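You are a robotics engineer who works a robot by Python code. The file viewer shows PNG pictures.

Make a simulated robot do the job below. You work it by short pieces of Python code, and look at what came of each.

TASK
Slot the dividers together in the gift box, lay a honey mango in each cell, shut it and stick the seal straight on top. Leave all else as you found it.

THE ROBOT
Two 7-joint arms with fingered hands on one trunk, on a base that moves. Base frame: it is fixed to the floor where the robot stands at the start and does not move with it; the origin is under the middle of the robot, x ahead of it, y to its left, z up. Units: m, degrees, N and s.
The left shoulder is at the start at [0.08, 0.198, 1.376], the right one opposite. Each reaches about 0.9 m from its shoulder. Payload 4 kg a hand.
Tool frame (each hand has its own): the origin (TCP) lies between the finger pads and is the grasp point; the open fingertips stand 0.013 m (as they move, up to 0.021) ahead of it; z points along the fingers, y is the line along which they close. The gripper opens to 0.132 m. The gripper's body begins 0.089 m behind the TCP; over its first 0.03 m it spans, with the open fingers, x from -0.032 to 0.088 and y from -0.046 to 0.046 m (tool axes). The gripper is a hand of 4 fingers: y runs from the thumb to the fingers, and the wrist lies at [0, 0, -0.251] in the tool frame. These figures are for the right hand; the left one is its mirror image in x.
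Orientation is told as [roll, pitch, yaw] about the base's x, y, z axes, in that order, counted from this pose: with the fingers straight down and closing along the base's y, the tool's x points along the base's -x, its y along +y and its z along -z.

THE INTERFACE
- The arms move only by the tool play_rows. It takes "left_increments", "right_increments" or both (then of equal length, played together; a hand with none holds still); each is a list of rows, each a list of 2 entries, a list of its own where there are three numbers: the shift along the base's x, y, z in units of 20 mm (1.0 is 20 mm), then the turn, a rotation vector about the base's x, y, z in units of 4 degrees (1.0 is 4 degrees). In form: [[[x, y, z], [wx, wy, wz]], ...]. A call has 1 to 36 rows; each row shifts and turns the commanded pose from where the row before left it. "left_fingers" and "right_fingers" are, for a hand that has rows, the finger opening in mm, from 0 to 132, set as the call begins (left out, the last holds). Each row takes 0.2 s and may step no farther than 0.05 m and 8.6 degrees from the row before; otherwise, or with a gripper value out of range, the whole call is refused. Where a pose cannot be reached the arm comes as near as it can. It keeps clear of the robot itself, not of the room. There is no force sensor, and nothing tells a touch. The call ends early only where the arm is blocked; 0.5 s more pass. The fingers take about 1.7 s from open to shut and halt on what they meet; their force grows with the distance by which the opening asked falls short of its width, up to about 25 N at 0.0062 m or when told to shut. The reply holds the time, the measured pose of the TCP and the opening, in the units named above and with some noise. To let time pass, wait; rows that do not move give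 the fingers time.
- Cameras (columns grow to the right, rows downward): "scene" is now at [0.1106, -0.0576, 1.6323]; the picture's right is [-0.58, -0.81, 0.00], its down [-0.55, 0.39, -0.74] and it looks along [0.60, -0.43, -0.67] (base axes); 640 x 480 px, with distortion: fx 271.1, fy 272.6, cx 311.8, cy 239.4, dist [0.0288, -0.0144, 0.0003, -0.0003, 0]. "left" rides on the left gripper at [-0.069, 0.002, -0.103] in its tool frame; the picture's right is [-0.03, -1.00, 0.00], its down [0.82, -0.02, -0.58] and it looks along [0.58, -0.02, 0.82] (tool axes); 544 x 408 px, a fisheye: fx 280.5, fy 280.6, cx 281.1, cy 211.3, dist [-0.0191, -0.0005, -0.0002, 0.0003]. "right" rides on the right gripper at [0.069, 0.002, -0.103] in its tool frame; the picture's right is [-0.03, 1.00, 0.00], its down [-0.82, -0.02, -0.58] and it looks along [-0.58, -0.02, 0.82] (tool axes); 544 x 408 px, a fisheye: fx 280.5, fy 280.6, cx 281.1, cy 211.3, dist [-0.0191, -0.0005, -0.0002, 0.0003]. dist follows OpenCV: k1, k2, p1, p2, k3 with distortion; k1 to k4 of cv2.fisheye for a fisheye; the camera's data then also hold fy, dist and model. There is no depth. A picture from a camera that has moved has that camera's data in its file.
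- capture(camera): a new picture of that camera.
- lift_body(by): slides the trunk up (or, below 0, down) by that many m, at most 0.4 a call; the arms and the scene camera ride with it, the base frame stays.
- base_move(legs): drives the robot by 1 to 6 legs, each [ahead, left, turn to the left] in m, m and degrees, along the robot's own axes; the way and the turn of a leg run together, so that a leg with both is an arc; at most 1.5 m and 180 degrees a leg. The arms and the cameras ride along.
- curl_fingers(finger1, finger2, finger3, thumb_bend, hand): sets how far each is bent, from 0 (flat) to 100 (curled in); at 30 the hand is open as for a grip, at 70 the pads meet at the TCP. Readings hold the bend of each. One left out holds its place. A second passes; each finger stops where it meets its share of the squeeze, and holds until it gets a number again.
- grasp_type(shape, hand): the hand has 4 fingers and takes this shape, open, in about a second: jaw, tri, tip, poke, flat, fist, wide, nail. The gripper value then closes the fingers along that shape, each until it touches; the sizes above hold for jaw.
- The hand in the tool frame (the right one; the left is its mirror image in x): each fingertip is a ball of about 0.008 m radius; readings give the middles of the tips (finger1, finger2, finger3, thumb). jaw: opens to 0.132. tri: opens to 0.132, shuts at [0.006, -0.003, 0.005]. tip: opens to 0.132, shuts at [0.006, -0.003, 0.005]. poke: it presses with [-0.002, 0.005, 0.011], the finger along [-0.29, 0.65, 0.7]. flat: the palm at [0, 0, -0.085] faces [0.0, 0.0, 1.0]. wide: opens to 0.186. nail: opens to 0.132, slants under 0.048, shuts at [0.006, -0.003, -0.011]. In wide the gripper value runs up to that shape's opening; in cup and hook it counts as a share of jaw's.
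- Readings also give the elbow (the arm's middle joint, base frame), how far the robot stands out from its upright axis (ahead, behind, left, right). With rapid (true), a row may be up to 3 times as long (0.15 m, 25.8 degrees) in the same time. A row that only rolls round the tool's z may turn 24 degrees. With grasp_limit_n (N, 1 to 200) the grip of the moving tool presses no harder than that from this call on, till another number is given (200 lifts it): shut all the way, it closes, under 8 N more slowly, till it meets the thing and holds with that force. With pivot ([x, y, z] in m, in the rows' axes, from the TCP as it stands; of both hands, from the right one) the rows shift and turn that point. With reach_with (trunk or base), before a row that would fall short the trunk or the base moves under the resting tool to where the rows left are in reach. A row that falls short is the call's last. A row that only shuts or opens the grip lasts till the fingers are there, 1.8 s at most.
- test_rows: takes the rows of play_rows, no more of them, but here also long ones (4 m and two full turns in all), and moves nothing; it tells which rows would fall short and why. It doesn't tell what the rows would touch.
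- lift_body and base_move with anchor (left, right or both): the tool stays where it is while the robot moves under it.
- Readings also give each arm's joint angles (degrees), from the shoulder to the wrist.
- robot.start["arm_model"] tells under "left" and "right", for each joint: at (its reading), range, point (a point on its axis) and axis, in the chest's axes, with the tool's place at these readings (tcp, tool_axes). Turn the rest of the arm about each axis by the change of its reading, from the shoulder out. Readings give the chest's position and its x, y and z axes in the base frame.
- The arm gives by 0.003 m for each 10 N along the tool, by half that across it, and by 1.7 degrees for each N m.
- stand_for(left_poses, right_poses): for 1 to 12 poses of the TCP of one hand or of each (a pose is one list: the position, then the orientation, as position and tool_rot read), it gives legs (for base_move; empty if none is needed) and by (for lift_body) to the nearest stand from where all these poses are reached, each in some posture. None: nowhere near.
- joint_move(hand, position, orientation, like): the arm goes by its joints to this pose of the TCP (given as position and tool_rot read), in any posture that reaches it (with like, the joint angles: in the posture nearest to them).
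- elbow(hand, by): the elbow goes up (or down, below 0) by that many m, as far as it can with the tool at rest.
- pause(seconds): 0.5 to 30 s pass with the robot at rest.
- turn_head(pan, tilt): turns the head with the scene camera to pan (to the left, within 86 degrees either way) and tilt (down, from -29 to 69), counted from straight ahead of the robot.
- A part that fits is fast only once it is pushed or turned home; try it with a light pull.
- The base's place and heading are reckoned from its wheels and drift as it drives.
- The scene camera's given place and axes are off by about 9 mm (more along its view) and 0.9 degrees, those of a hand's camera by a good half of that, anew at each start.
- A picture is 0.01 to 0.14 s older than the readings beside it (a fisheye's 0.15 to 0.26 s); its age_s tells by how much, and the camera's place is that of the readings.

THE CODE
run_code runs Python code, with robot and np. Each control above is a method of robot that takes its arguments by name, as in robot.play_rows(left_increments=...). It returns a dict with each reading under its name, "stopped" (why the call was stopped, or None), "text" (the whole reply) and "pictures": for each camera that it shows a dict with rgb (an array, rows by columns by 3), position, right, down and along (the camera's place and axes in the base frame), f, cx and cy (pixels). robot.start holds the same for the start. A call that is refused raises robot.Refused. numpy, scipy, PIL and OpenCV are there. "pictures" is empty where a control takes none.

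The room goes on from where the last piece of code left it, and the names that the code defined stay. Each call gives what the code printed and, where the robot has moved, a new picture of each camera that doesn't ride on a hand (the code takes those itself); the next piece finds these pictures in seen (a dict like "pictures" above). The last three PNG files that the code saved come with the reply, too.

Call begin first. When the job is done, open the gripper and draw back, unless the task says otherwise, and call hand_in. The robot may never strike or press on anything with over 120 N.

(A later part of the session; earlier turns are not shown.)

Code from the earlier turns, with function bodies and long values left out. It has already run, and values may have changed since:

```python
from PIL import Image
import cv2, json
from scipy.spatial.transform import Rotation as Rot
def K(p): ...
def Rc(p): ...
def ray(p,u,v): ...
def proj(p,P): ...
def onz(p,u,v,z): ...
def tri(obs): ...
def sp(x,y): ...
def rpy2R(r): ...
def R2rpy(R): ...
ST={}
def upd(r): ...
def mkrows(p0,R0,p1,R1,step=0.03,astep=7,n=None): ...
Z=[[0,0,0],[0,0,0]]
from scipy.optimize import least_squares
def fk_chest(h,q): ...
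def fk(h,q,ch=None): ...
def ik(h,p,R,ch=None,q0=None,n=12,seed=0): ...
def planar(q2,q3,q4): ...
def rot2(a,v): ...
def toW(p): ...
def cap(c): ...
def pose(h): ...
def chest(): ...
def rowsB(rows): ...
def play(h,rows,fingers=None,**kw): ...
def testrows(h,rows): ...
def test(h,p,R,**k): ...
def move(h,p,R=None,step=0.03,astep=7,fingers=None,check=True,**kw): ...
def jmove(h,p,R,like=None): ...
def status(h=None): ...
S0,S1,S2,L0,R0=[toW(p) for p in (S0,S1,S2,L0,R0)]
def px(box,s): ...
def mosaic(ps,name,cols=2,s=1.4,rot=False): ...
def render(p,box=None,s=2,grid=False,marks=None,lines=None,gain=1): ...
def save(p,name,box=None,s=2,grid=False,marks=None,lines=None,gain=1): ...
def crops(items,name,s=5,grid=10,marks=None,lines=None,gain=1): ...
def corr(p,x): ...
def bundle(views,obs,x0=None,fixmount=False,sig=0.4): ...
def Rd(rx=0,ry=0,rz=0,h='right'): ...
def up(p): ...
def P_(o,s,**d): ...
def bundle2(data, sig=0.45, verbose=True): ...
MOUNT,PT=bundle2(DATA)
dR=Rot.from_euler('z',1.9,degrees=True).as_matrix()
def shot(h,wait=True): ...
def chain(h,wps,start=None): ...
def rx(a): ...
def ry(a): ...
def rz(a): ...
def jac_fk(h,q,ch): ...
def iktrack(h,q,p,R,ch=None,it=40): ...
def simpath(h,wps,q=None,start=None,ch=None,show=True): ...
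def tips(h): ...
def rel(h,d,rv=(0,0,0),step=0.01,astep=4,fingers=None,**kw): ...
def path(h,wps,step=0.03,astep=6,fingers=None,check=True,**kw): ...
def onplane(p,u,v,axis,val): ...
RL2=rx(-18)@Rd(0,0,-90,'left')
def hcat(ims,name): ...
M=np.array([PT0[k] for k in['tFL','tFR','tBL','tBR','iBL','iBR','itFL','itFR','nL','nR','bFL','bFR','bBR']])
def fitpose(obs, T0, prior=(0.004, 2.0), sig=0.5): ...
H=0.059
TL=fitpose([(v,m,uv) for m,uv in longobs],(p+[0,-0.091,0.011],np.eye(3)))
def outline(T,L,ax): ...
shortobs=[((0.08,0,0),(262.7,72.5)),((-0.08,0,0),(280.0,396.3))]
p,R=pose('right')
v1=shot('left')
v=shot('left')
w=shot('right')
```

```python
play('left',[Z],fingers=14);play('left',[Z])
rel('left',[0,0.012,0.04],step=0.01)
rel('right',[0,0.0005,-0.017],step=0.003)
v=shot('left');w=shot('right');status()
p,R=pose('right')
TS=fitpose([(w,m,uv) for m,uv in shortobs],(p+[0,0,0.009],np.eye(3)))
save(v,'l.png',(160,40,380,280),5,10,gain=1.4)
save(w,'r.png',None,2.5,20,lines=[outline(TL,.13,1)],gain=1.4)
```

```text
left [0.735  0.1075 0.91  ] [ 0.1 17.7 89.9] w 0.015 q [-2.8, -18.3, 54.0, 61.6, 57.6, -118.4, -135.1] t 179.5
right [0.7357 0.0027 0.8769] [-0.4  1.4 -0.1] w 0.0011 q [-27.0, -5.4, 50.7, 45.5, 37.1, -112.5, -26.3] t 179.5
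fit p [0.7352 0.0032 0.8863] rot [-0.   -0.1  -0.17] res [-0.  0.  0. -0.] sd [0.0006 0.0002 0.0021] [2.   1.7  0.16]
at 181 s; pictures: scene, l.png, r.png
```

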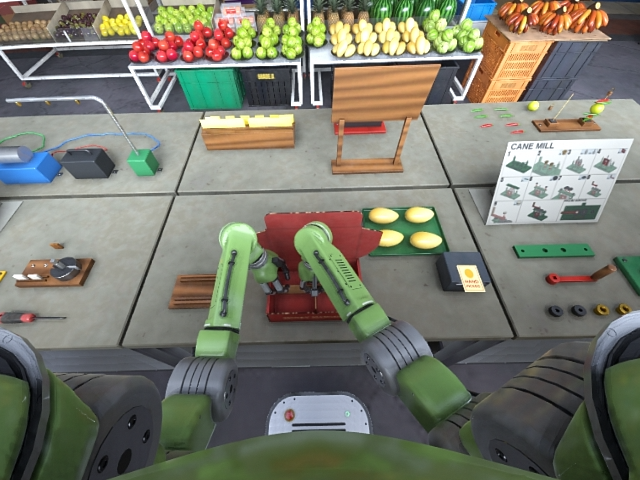

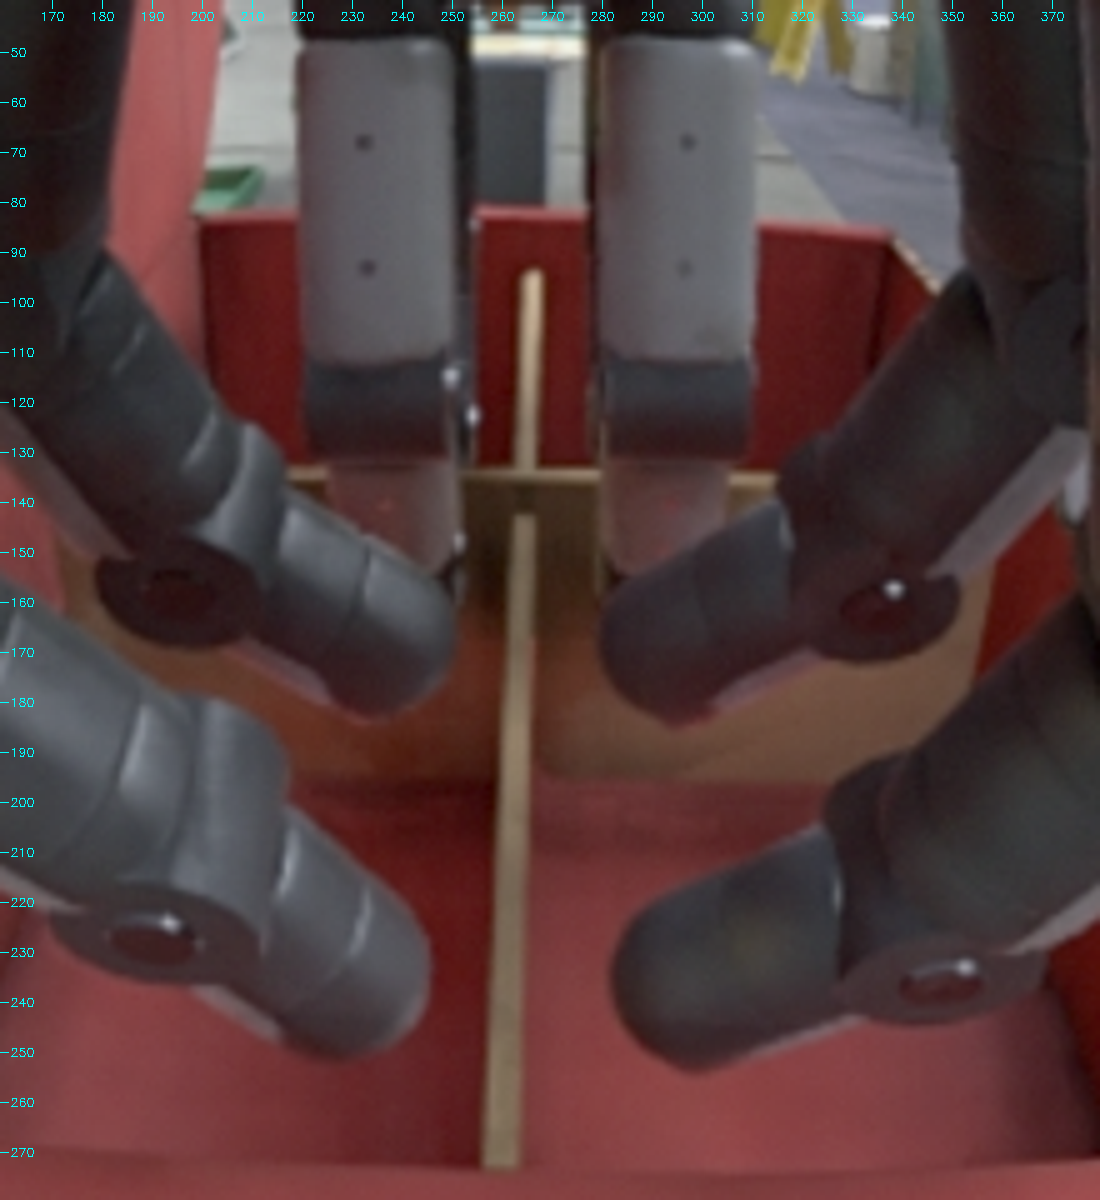

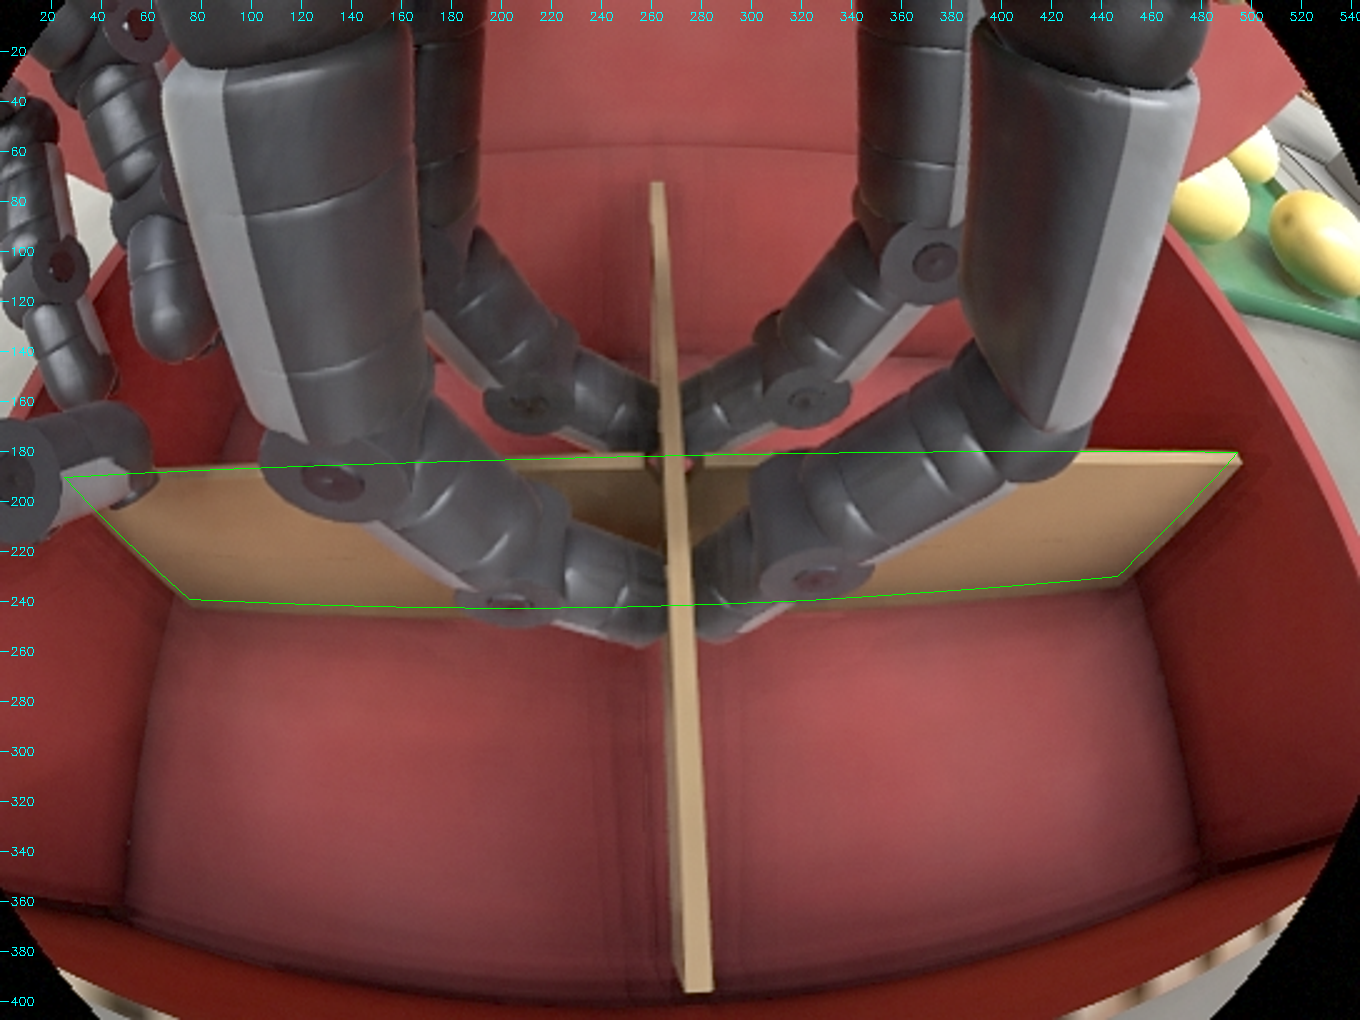

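```python
rel('right',[0,0,-0.0045],step=0.0015)
v1=shot('left')
play('right',[Z],fingers=16);play('right',[Z])
rel('right',[0,0,0.04],step=0.01)
v=shot('left')
rel('left',[0,0.02,0.06],step=0.02)
path('left',[([.70,0.33,1.0],RL2)])
path('right',[([.70,-0.02,0.99],Rd())],fingers=100)
w=shot('right');status()
hcat([render(v1,(200,70,330,220),6,10,gain=1.4),render(v,(200,70,330,220),6,10,gain=1.4)],'a.png')
save(w,'r.png',None,2.5,20,gain=1.3,marks=M)
```

```text
left [0.6995 0.3266 0.9987] [-0.2 18.2 90. ] w 0.015 q [30.6, -20.5, 73.0, 53.4, 80.3, -151.5, -141.5] t 189.3
right [ 0.701  -0.0226  0.9897] [ 0.2 -0.3 -0. ] w 0.0927 q [-26.2, -25.1, 76.0, 55.2, 49.6, -133.8, -14.3] t 189.3
at 190 s; pictures: scene, a.png, r.png
```

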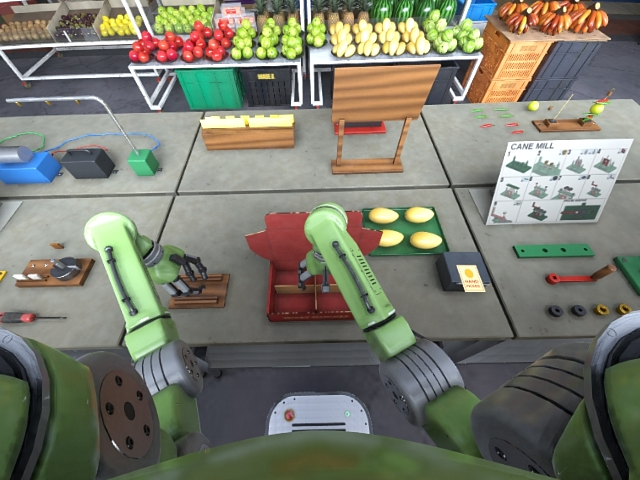

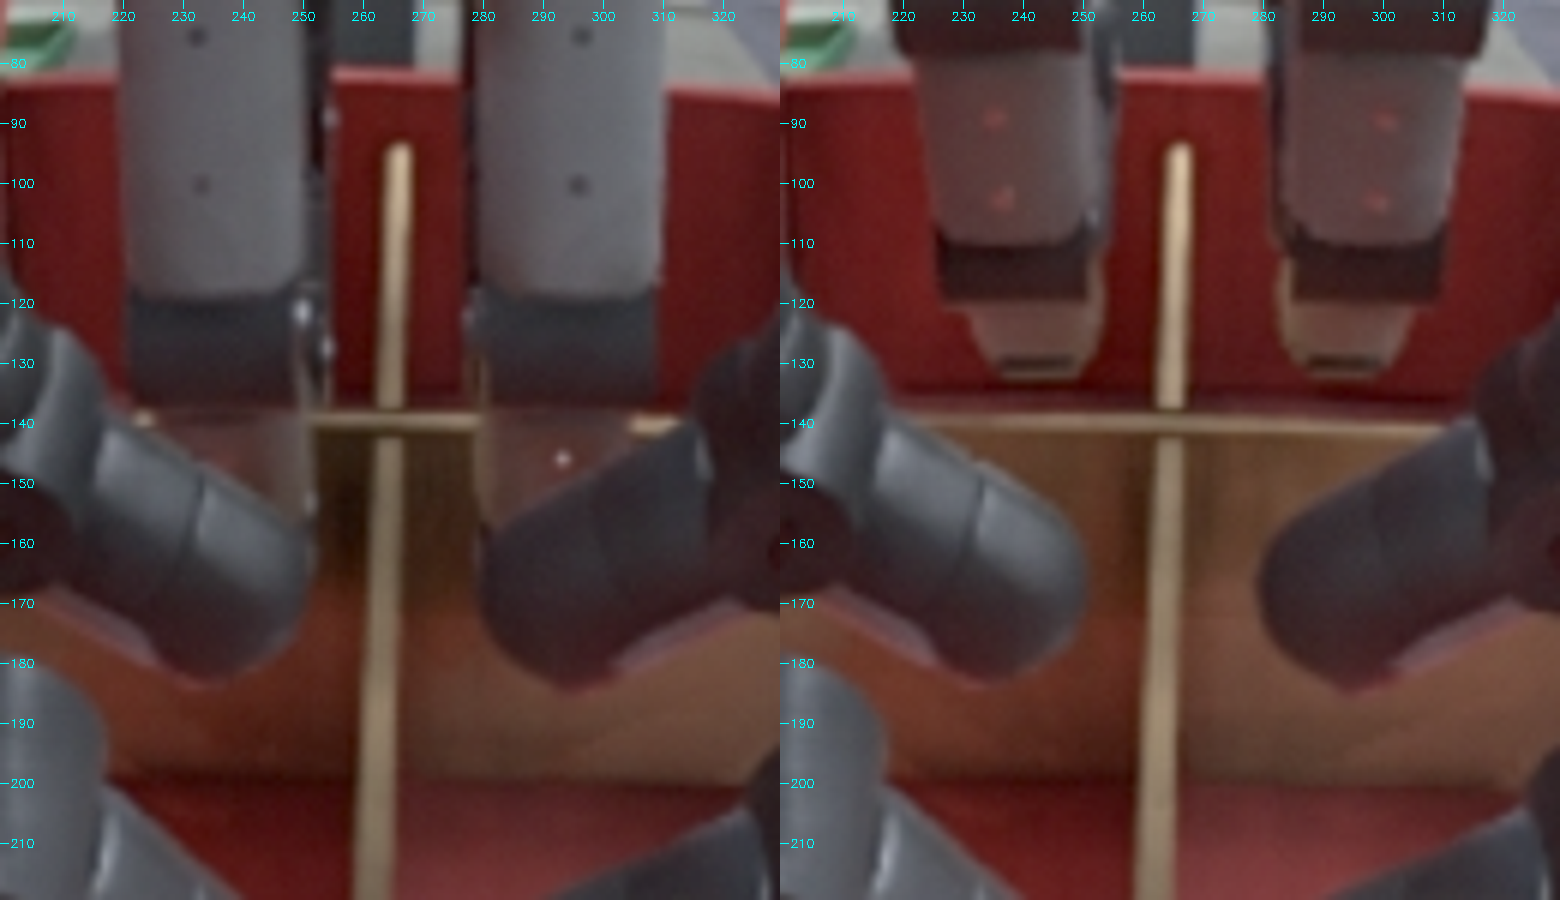

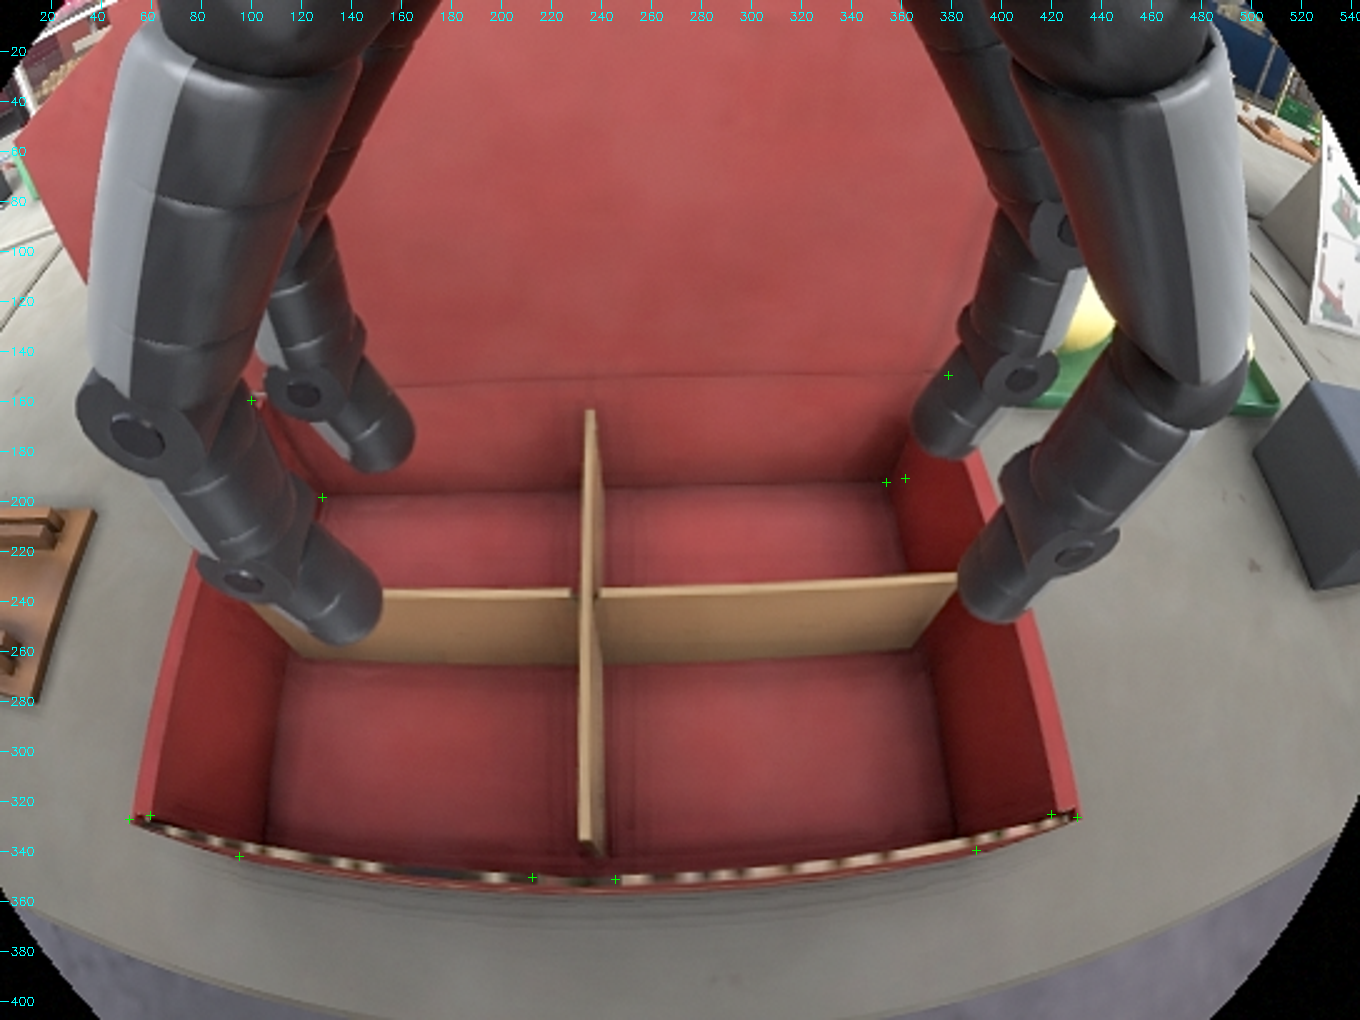

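```python
path('right',[([.70,-0.33,1.0],Rd())],fingers=132)
MV=[]
for p,a in [([0.84,-0.34,0.97],[0,-5,0]),([0.93,-0.36,1.02],[0,-10,0]),([0.90,-0.42,0.97],[0,-10,60]),([0.80,-0.35,0.93],[0,-30,0])]:
    try:
        move('right',p,Rd(*a));MV.append(shot('right'))
    except RuntimeError as e: print(e)
status('right')
mosaic(MV,'m.png')
```

```text
right [ 0.7993 -0.3505  0.9309] [ -0.1 -30.1  -0.2] w 0.1323 q [26.2, -20.1, 46.9, 73.5, 38.8, -87.0, -91.5] t 202.8
at 203 s; pictures: scene, m.png
```

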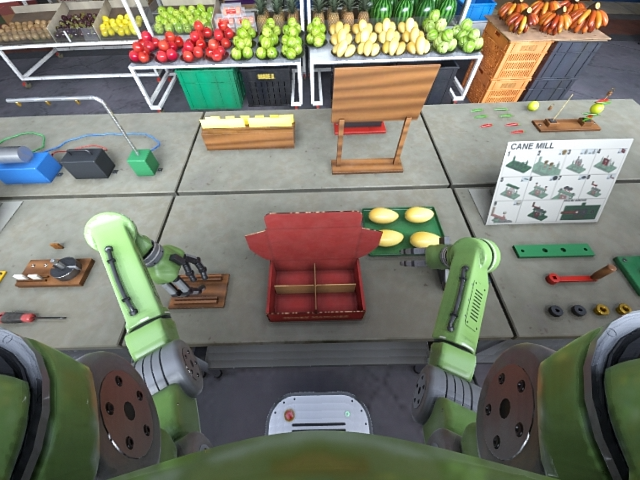

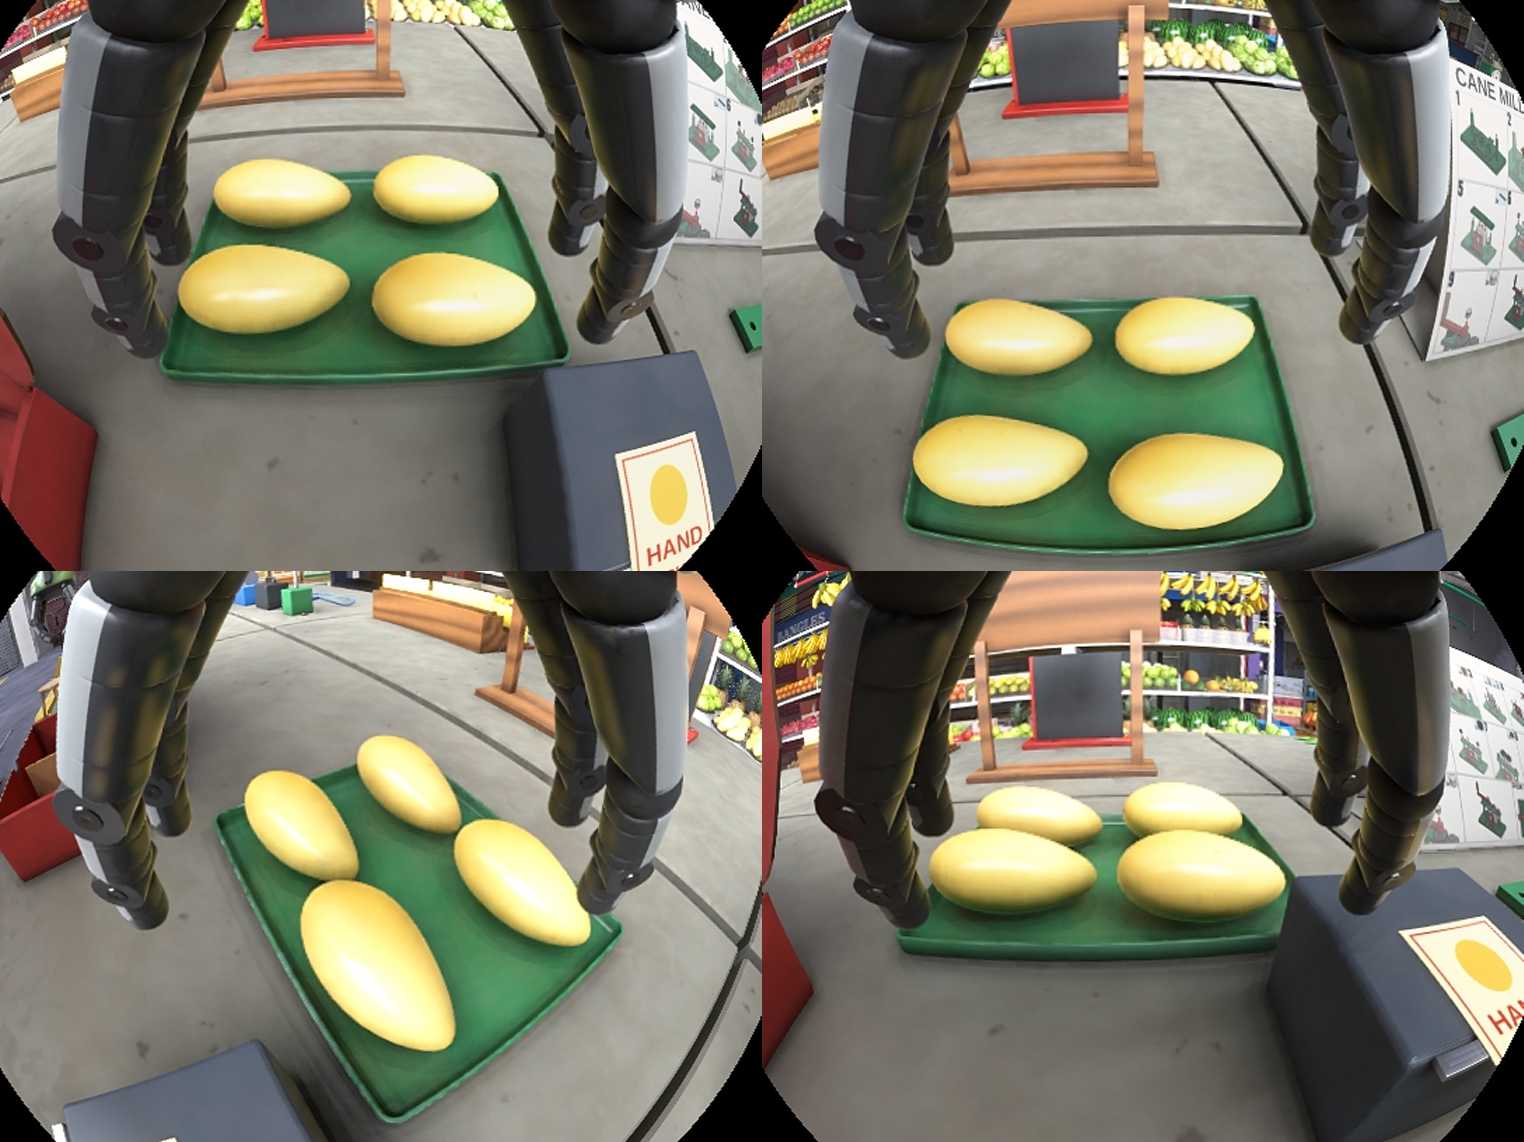

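```python
def ymask(p):
    im=p['rgb'].astype(int);R,G,B=im[...,0],im[...,1],im[...,2]
    m=((R>105)&(G>0.68*R)&(R>=G-6)&(((R-B)>45)|(R>235))).astype(np.uint8)
    m=cv2.morphologyEx(m,cv2.MORPH_OPEN,np.ones((3,3),np.uint8))
    return m
def contour_at(p,P):
    m=ymask(p);n,lab=cv2.connectedComponents(m);u,v=proj(p,P)[0].astype(int)
    if not(0<=u<544 and 0<=v<408) or lab[v,u]==0: return None
    c=cv2.findContours((lab==lab[v,u]).astype(np.uint8),cv2.RETR_EXTERNAL,cv2.CHAIN_APPROX_NONE)[0]
    c=max(c,key=len)[:,0].astype(float);cen=c.mean(0);d=c-cen
    return (c+0.5*d/np.linalg.norm(d,axis=1)[:,None])[::4]
def eggres(x,O,D):
    c=x[:3];R=Rot.from_euler('xz',[x[4],x[3]]).as_matrix();a,b,cc,k=x[5:9]  # long axis = y
    t0=((c-O)*D).sum(1);ts=t0[:,None]+np.linspace(-.06,.06,61)[None]
    Q=(O[:,None]+ts[...,None]*D[:,None]-c)@R
    u=Q[...,1]/a;g=np.maximum(1+k*u,0.2)
    F=np.sqrt(u**2+(Q[...,0]/(b*g))**2+(Q[...,2]/(cc*g))**2)
    return (F.min(1)-1)*0.03
def fitegg(views,P,x0=None,fix=False):
    O=[];D=[]
    for p in views:
        c=contour_at(p,P)
        if c is None or len(c)>130: continue
        for u,v in c:
            o,d=ray(p,u,v);O.append(o);D.append(d)
    O=np.array(O);D=np.array(D)
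    x0=np.r_[P,0,0,0.055,0.03,0.028,0.15] if x0 is None else x0
    s=least_squares(lambda x:eggres(x,O,D)*1000,x0,loss='cauchy',f_scale=0.7,x_scale=[.01]*3+[.1,.1,.01,.01,.01,.1])
    x=s.x;print('c',x[:3],'yaw %.1f tilt %.1f'%tuple(np.degrees(x[3:5])),'L,W,H',2*x[5:8],'k %.2f'%x[8],'med res',np.median(np.abs(s.fun)).round(2),len(O))
    return x
MG={}
for n,(u,v) in dict(nL=(186,206),nR=(322,213),fL=(200,137),fR=(310,135)).items():
    P=onz(MV[0],u,v,0.853);MG[n]=fitegg(MV[:3],P)
for u,v in [(115,270),(407,258),(161,120),(356,122)]: print(onz(MV[0],u,v,0.832))
Image.fromarray(np.hstack([ymask(p)*255 for p in MV[:3]])).save('m.png')
```

```text
c [ 0.9266 -0.271   0.8552] yaw 11.3 tilt 12.8 L,W,H [0.1198 0.0635 0.0493] k 0.17 med res 0.68 267
c [ 0.9125 -0.4032  0.8541] yaw 4.9 tilt 12.5 L,W,H [0.1204 0.0635 0.0499] k 0.19 med res 0.61 266
c [ 1.0291 -0.2719  0.857 ] yaw 3.5 tilt 10.7 L,W,H [0.1196 0.0649 0.0492] k 0.20 med res 0.41 163
c [ 1.0298 -0.4081  0.8554] yaw 10.8 tilt 11.4 L,W,H [0.1181 0.064  0.0522] k 0.19 med res 0.56 171
[ 0.8659 -0.1974  0.832 ]
[ 0.8693 -0.4822  0.832 ]
[ 1.1107 -0.194   0.832 ]
[ 1.0924 -0.4861  0.832 ]
at 203 s; pictures: m.png
```

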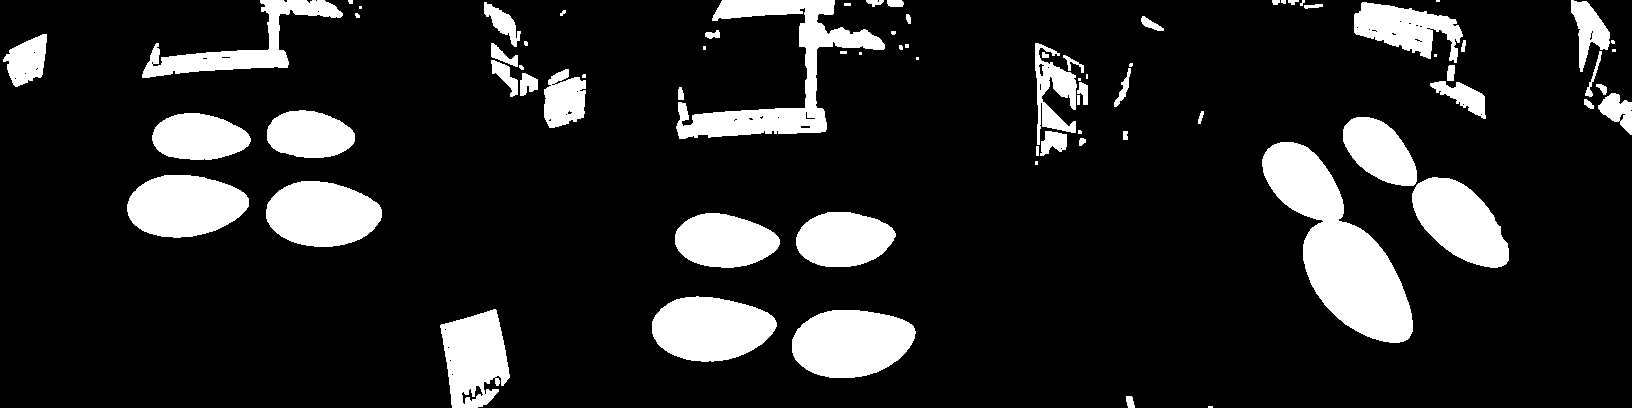

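```python
move('right',[0.76,-0.35,0.99],Rd())
def toolpt(w,u,v,x):
    p,R=w['tcp'];o,d=ray(w,u,v);o=R.T@(o-p);d=R.T@d;return o+d*(x-o[0])/d[0]
w=shot('right')
for op,pip,dip in[(0,(133,192),(204,241)),(40,(88,185),(152,239)),(93,(55,173),(97.5,232)),(132,(60,176),(83,231))]:
    print(op,'PIP',toolpt(w,*pip,0.029),'DIP',toolpt(w,*dip,0.027))
ims=[]
for sh in['tri','tip','nail','poke','flat']:
    upd(robot.grasp_type(shape=sh,hand='right'));print(sh,ST['right_fingertips'],ST['right_bend'],ST['right_gripper_width'])
    if sh in('tri','tip','nail'):
        play('right',[Z],fingers=60);print('   60',ST['right_fingertips'],ST['right_bend'])
    ims.append(shot('right'))
upd(robot.grasp_type(shape='jaw',hand='right'));play('right',[Z],fingers=110);ims.append(shot('right'));print(ST['right_fingertips'],ST['right_bend'])
mosaic(ims,'m.png',cols=3,s=1)
```

```text
0 PIP [ 0.029   0.0373 -0.0395] DIP [ 0.027   0.0233 -0.0063]
40 PIP [ 0.029   0.0505 -0.0435] DIP [ 0.027   0.043  -0.0079]
93 PIP [ 0.029   0.0594 -0.0496] DIP [ 0.027   0.0649 -0.0127]
132 PIP [ 0.029   0.0583 -0.0482] DIP [ 0.027   0.0719 -0.0131]
tri [[0.0168, 0.0741, 0.0056], [-0.0173, 0.0743, 0.0049], [-0.018, -0.0738, 0.006], [0.0179, -0.0743, 0.0058]] [30.0, 30.0, 30.0, 30.0] 0.1323
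   60 [[0.0173, 0.0376, 0.0055], [-0.0179, 0.0379, 0.005], [-0.0178, -0.0378, 0.0054], [0.0179, -0.0378, 0.0044]] [52.0, 52.0, 52.0, 52.0]
tip [[0.0173, 0.0726, 0.006], [-0.018, 0.0737, 0.0061], [-0.0177, -0.073, 0.0053], [0.0174, -0.0722, 0.0054]] [31.0, 31.0, 31.0, 33.0] 0.1233
   60 [[0.0177, 0.0369, 0.0061], [-0.0183, 0.0368, 0.0047], [-0.0176, -0.0373, 0.005], [0.0179, -0.0388, 0.0054]] [53.0, 53.0, 53.0, 51.0]
nail [[0.0183, 0.0746, 0.0052], [-0.0186, 0.0743, 0.0052], [-0.0179, -0.075, 0.0051], [0.0186, -0.0733, 0.006]] [30.0, 30.0, 30.0, 33.0] 0.1248
   60 [[0.0175, 0.0347, -0.0028], [-0.0189, 0.0351, -0.003], [-0.0169, -0.0347, -0.0026], [0.0181, -0.0361, -0.0024]] [55.0, 55.0, 55.0, 40.0]
poke [[0.0183, 0.01, -0.0311], [-0.0176, 0.0097, -0.0299], [-0.0186, -0.0093, -0.0328], [0.002, 0.004, 0.0059]] [80.0, 80.0, 81.0, 30.0] 0.0
flat [[0.0185, 0.019, 0.0146], [-0.0178, 0.0093, 0.0151], [-0.0177, -0.0112, 0.0142], [0.0075, 0.0242, 0.001]] [59.0, 64.0, 64.0, 30.0] 0.0
[[0.0183, 0.0615, 0.0062], [-0.018, 0.0606, 0.0058], [-0.0177, -0.0611, 0.006], [0.0185, -0.062, 0.0062]] [38.0, 38.0, 38.0, 37.0]
at 222 s; pictures: scene, m.png
```

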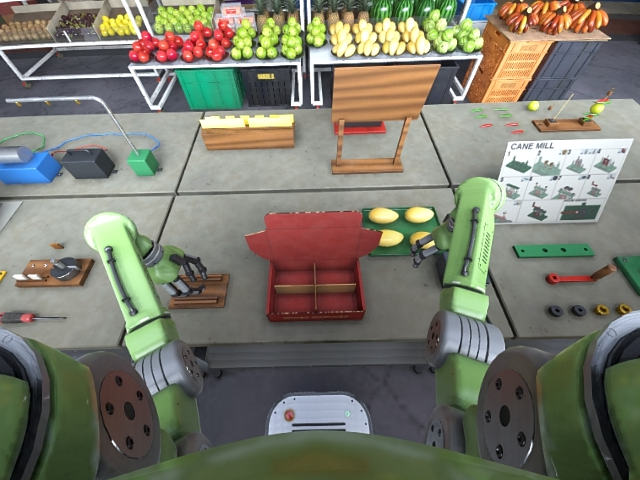

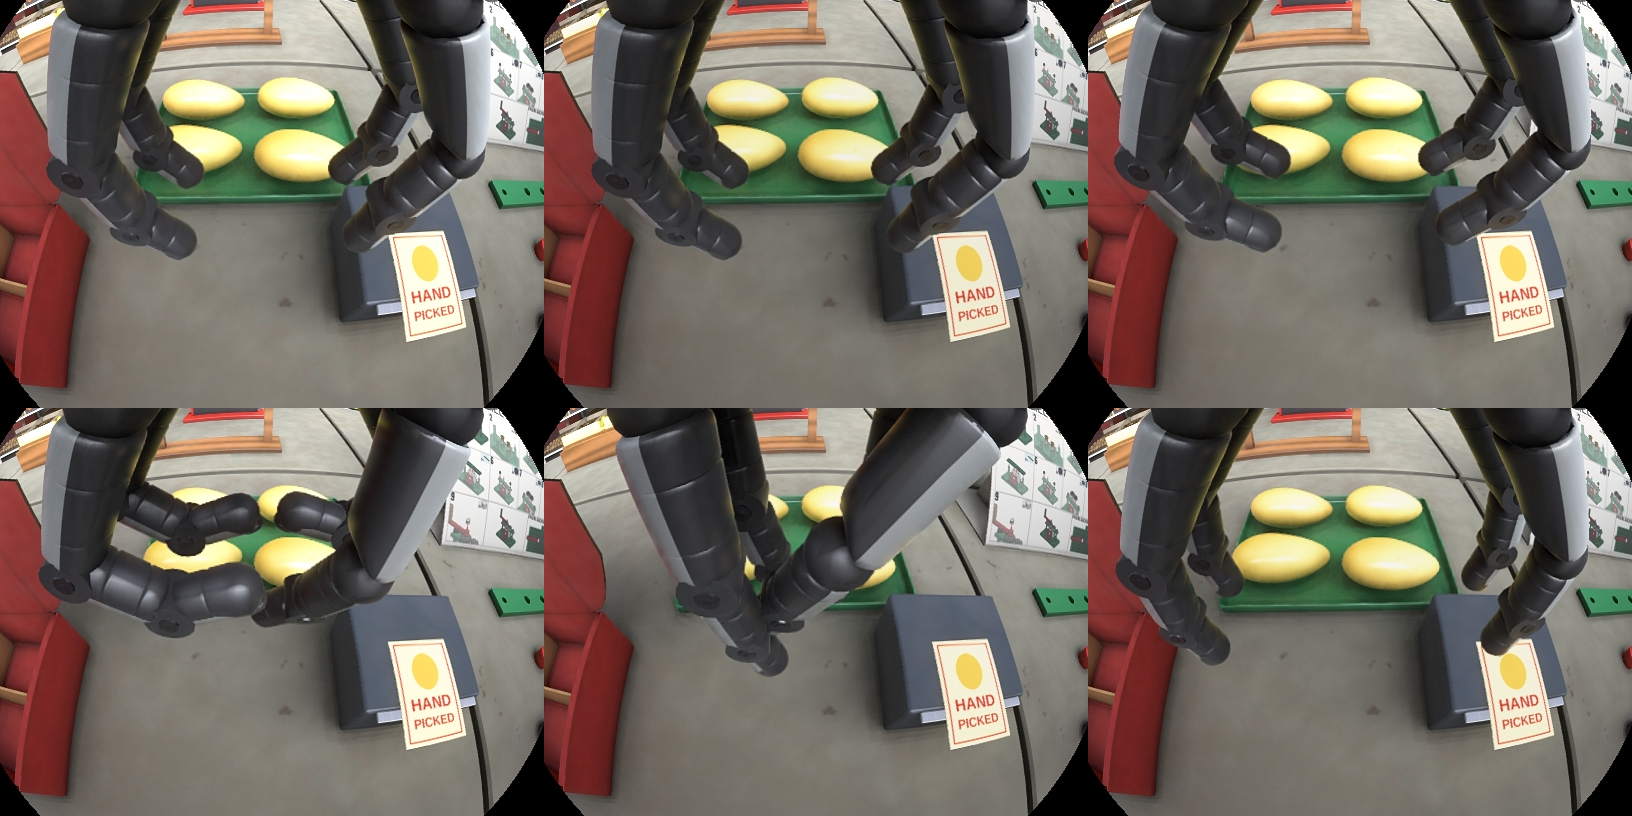

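```python
def reW(p):
    q=dict(p)
    for k in['position','right','down','along']: q[k]=dR@np.array(p[k])
    return q
S2c=corr(reW(S2),MOUNT['scene']);S1c=corr(reW(S1),MOUNT['scene']);R0c=corr(up(reW(R0)),MOUNT['right'])
print('feet',onz(S2c,222,354,0.02),onz(S2c,418,355,0.02),onz(R0c,543-415/2,407-180/2,0.02))
for z in(0.1,0.15,0.2,0.25,0.3): print(z,onz(S2c,320,347,z),onz(R0c,543-600/2,407-248/2,z),'basefront',onz(S2c,320,391,z))
move('right',[0.56,-0.30,0.97],Rd(0,20,90),fingers=132)
w=shot('right');save(w,'r.png',None,2,20,gain=1.5)
```

```text
feet [0.6161 0.562  0.02  ] [ 0.6209 -0.5646  0.02  ] [ 0.6306 -0.5354  0.02  ]
0.1 [ 0.6391 -0.0051  0.1   ] [ 0.6465 -0.163   0.1   ] basefront [ 0.4272 -0.004   0.1   ]
0.15 [ 0.6276 -0.0047  0.15  ] [ 0.6323 -0.1711  0.15  ] basefront [ 0.4224 -0.0037  0.15  ]
0.2 [ 0.6161 -0.0043  0.2   ] [ 0.6181 -0.1791  0.2   ] basefront [ 0.4176 -0.0033  0.2   ]
0.25 [ 0.6046 -0.0039  0.25  ] [ 0.6039 -0.1872  0.25  ] basefront [ 0.4128 -0.003   0.25  ]
0.3 [ 0.5931 -0.0035  0.3   ] [ 0.5897 -0.1952  0.3   ] basefront [ 0.4079 -0.0026  0.3   ]
STOPPED: stopped in row 13 (right hand): the arm was blocked (arm near the robot's body); the commanded pose is now the measured one
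at 226 s; pictures: scene, r.png
```

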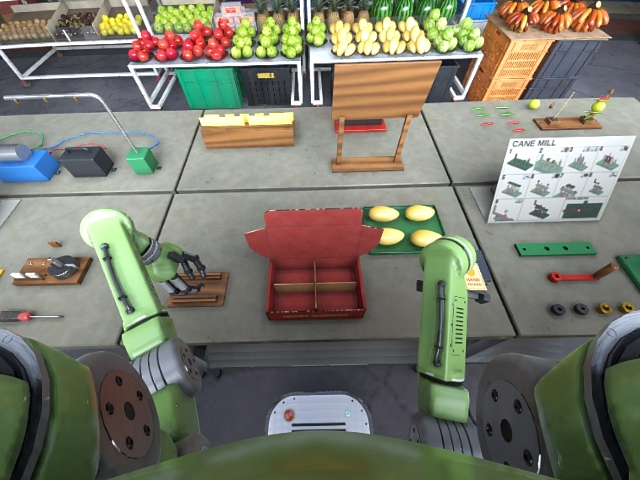

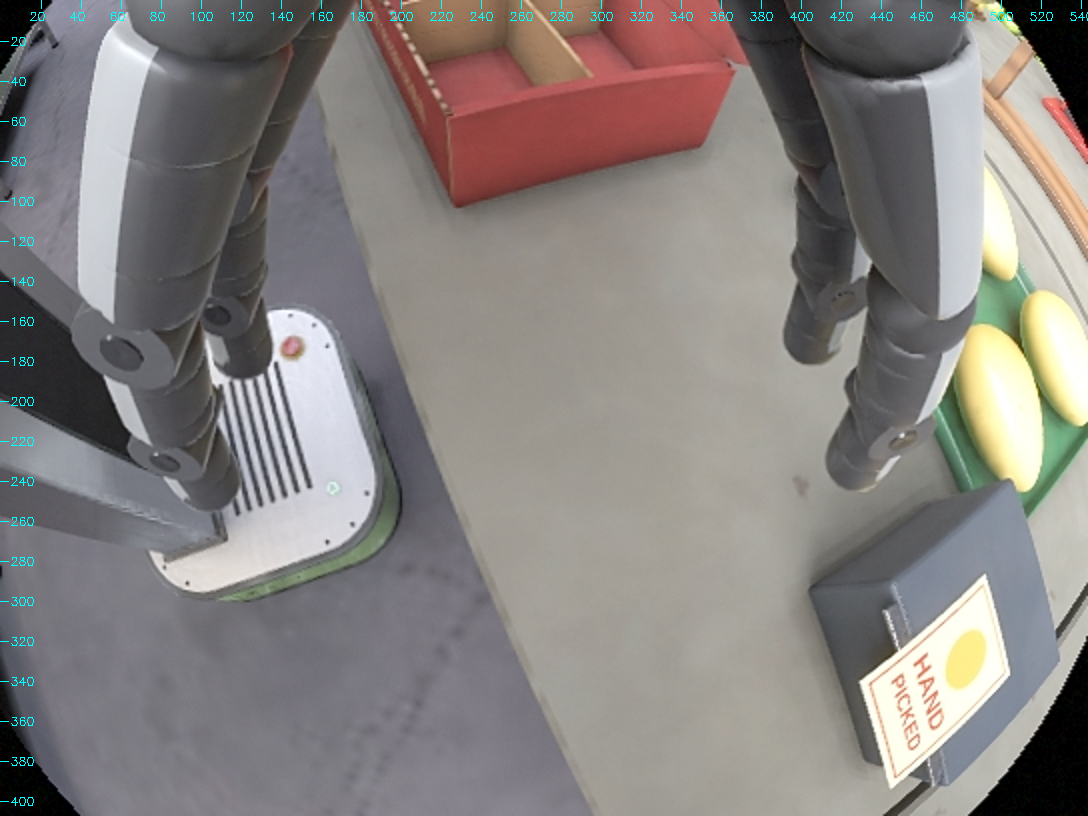

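```python
status('right')
path('right',[([0.70,-0.34,0.97],Rd(0,5,40)),([0.80,-0.33,0.97],Rd(0,-10,0))])
def ends(p,P,z=0.852):
    c=contour_at(p,P)
    m=ymask(p);n,lab=cv2.connectedComponents(m);u,v=proj(p,P)[0].astype(int)
    c=max(cv2.findContours((lab==lab[v,u]).astype(np.uint8),cv2.RETR_EXTERNAL,cv2.CHAIN_APPROX_NONE)[0],key=len)[:,0].astype(float)
    Q=np.array([onz(p,u,v,z) for u,v in c])
    a=Q[Q[:,1]>Q[:,1].max()-0.003].mean(0);b=Q[Q[:,1]<Q[:,1].min()+0.003].mean(0)
    return a,b,Q
for n,x in MG.items():
    for i in(0,1):
        a,b,Q=ends(MV[i],x[:3]);print(n,i,a[:2],b[:2],'yaw %.1f'%np.degrees(np.arctan2(b[0]-a[0],a[1]-b[1])),'x range',Q[:,0].min().round(4),Q[:,0].max().round(4),'y',Q[:,1].min().round(4),Q[:,1].max().round(4))
crops([(MV[1],(90,195,400,395))],'a.png',s=4.5,grid=20)
crops([(MV[3],(90,140,400,290))],'b.png',s=4.5,grid=20)
```

```text
right [ 0.6099 -0.313   0.9751] [-2.8 15.6 67.7] w 0.1318 q [11.0, -39.0, 56.7, 95.3, 41.9, -146.7, -116.9] t 225.1
nL 0 [ 0.935  -0.2039] [ 0.9305 -0.3274] yaw -2.1 x range 0.8923 0.971 y -0.3283 -0.2028
nL 1 [ 0.9246 -0.2039] [ 0.9338 -0.3284] yaw 4.2 x range 0.8926 0.9606 y -0.3296 -0.2024
nR 0 [ 0.9169 -0.3457] [ 0.9158 -0.4573] yaw -0.6 x range 0.8788 0.9559 y -0.4587 -0.3446
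nR 1 [ 0.9119 -0.3448] [ 0.9157 -0.4575] yaw 1.9 x range 0.8792 0.9465 y -0.4588 -0.3439
fL 0 [ 1.055  -0.2029] [ 1.0255 -0.3293] yaw -13.2 x range 0.9931 1.093 y -0.3305 -0.2017
fL 1 [ 1.0416 -0.2032] [ 1.0292 -0.3297] yaw -5.6 x range 0.9964 1.0748 y -0.3306 -0.202
fR 0 [ 1.0346 -0.3516] [ 1.0392 -0.4612] yaw 2.4 x range 0.992 1.09 y -0.4626 -0.3506
fR 1 [ 1.0301 -0.3501] [ 1.0367 -0.4626] yaw 3.4 x range 0.9949 1.072 y -0.464 -0.3492
at 229 s; pictures: scene, a.png, b.png
```

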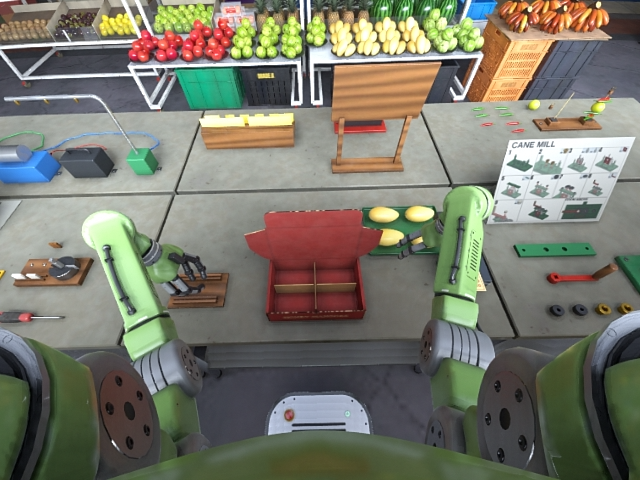

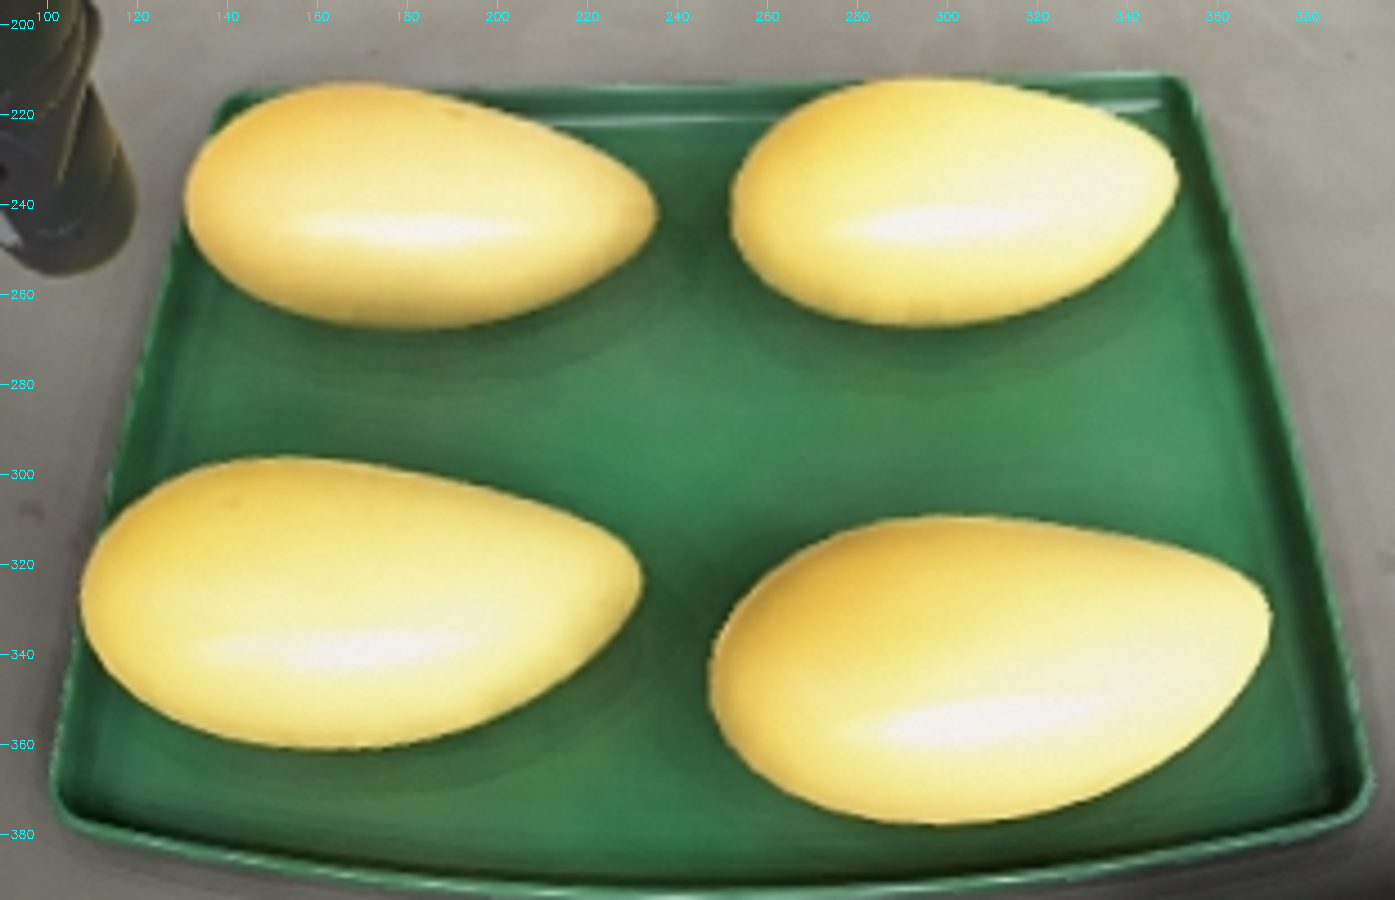

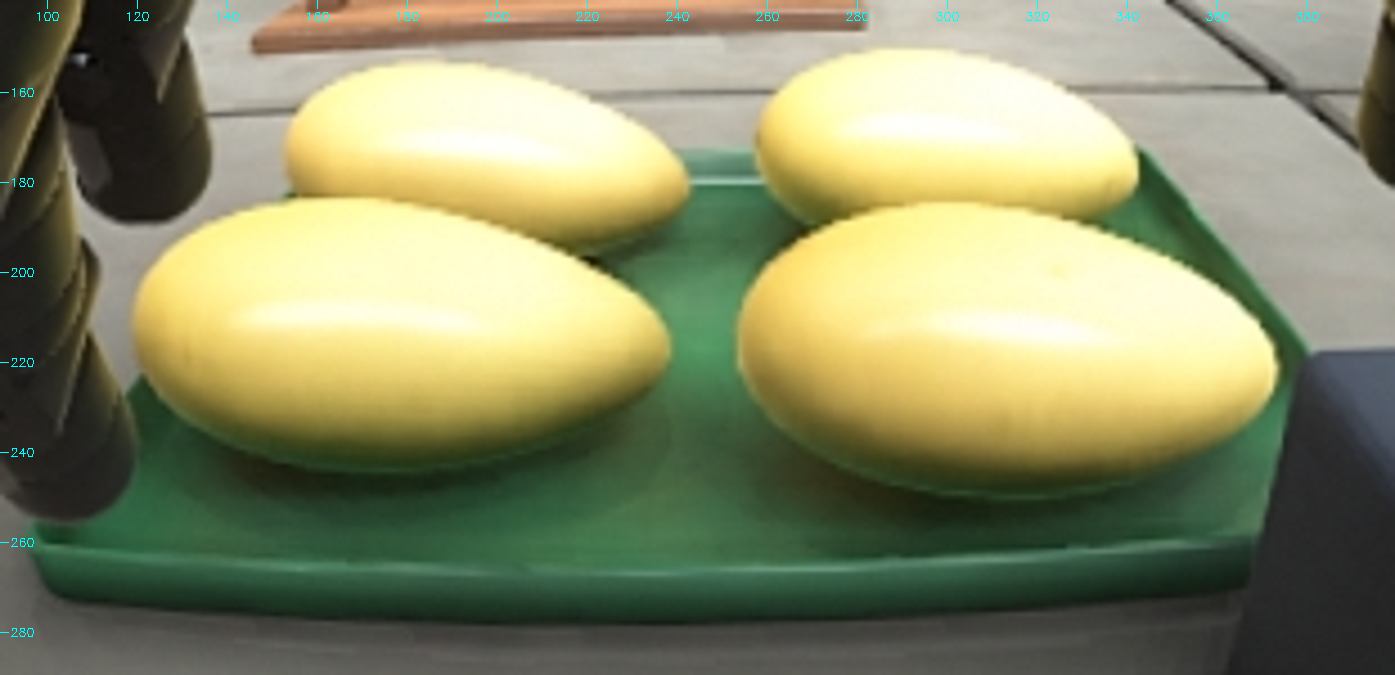

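```python
def eggF(x,X):
    c=x[:3];R=Rot.from_euler('xz',[x[4],x[3]]).as_matrix();a,b,cc,k,k2,k3,bend=x[5:12]
    Q=(X-c)@R;u=Q[...,1]/a;uc=np.clip(u,-1,1);g=np.maximum(1+k*uc+k2*uc**2+k3*uc**3,0.2)
    return np.sqrt(u**2+((Q[...,0]-bend*(uc**2-.33))/(b*g))**2+(Q[...,2]/(cc*g))**2)
def eggres2(x,O,D):
    t0=((x[:3]-O)*D).sum(1);ts=t0[:,None]+np.linspace(-.06,.06,81)[None]
    return (eggF(x,O[:,None]+ts[...,None]*D[:,None]).min(1)-1)*0.035
def allrays(p):
    m=ymask(p);out=[]
    for c in cv2.findContours(m,cv2.RETR_EXTERNAL,cv2.CHAIN_APPROX_NONE)[0]:
        if len(c)<80: continue
        c=c[:,0].astype(float);t=np.roll(c,-3,0)-np.roll(c,3,0);t/=np.linalg.norm(t,axis=1)[:,None]+1e-9
        c=c+0.5*np.stack([-t[:,1],t[:,0]],1)
        out+=[ray(p,u,v) for u,v in c[::4]]
    return np.array([o for o,d in out]),np.array([d for o,d in out])
def fitegg2(rays,x0,thr=(0.009,0.003,0.002)):
    O=np.vstack([r[0] for r in rays]);D=np.vstack([r[1] for r in rays]);x=x0.copy()
    for th in thr:
        s=np.abs(eggres2(x,O,D))<th
        r=least_squares(lambda x:np.r_[eggres2(x,O[s],D[s])*1000,x[9:11]*5,x[11]*200],x,loss='cauchy',f_scale=0.8,x_scale=[.01]*3+[.1,.1,.01,.01,.01,.1,.1,.1,.01]);x=r.x
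    print('c',x[:3],'yaw %.1f tilt %.1f'%tuple(np.degrees(x[3:5])),'L,W,H',2*x[5:8],'k',x[8:12],'med',np.median(np.abs(r.fun)).round(2),s.sum())
    return x
RAYS=[allrays(p) for p in MV]
MG2={}
for n,(c,L,yaw) in dict(nL=([0.927,-0.266,0.853],0.125,4),nR=([0.913,-0.401,0.853],0.113,2),fL=([1.03,-0.266,0.853],0.126,-5),fR=([1.03,-0.407,0.853],0.112,3)).items():
    MG2[n]=fitegg2(RAYS,np.r_[c,np.radians(yaw),0.08,L/2,0.031,0.027,0.2,0,0,0])
def eggpts(x,nu=121,nt=72):
    c=x[:3];R=Rot.from_euler('xz',[x[4],x[3]]).as_matrix();a,b,cc,k,k2,k3,bend=x[5:12]
    ph,th=np.meshgrid(np.linspace(0,np.pi,nu),np.linspace(0,2*np.pi,nt));u=np.cos(ph).ravel();th=th.ravel()
    g=(1+k*u+k2*u*u+k3*u**3)*np.sqrt(1-u*u)
    return np.stack([b*g*np.cos(th)+bend*(u*u-.33),a*u,cc*g*np.sin(th)],1)@R.T+c
for n,x in MG2.items():
    E=eggpts(x);print(n,E.min(0),E.max(0))
```

```text
c [ 0.9247 -0.2717  0.8588] yaw 8.5 tilt 10.1 L,W,H [0.1178 0.0634 0.0439] k [ 0.2085  0.0253 -0.0154  0.0003] med 0.48 229
c [ 0.9125 -0.4029  0.8548] yaw 3.8 tilt 10.0 L,W,H [0.119  0.0634 0.051 ] k [ 0.1646 -0.0038  0.0528  0.0018] med 0.49 244
c [ 1.029  -0.272   0.8571] yaw 3.2 tilt 10.6 L,W,H [0.12   0.0651 0.0495] k [ 0.1972 -0.0267  0.0239 -0.0003] med 0.36 192
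c [ 1.0288 -0.4078  0.8561] yaw 9.5 tilt 10.4 L,W,H [0.119  0.0637 0.0537] k [ 0.1523 -0.0733  0.057  -0.0007] med 0.55 202
nL [ 0.89   -0.3293  0.8364] [ 0.956  -0.2138  0.8847]
nR [ 0.8791 -0.4614  0.8289] [ 0.9436 -0.3441  0.8837]
fL [ 0.9953 -0.3311  0.832 ] [ 1.0617 -0.2128  0.8857]
fR [ 0.9948 -0.4658  0.829 ] [ 1.0608 -0.3496  0.8859]
at 229 s; pictures: none, as the robot has not moved
```

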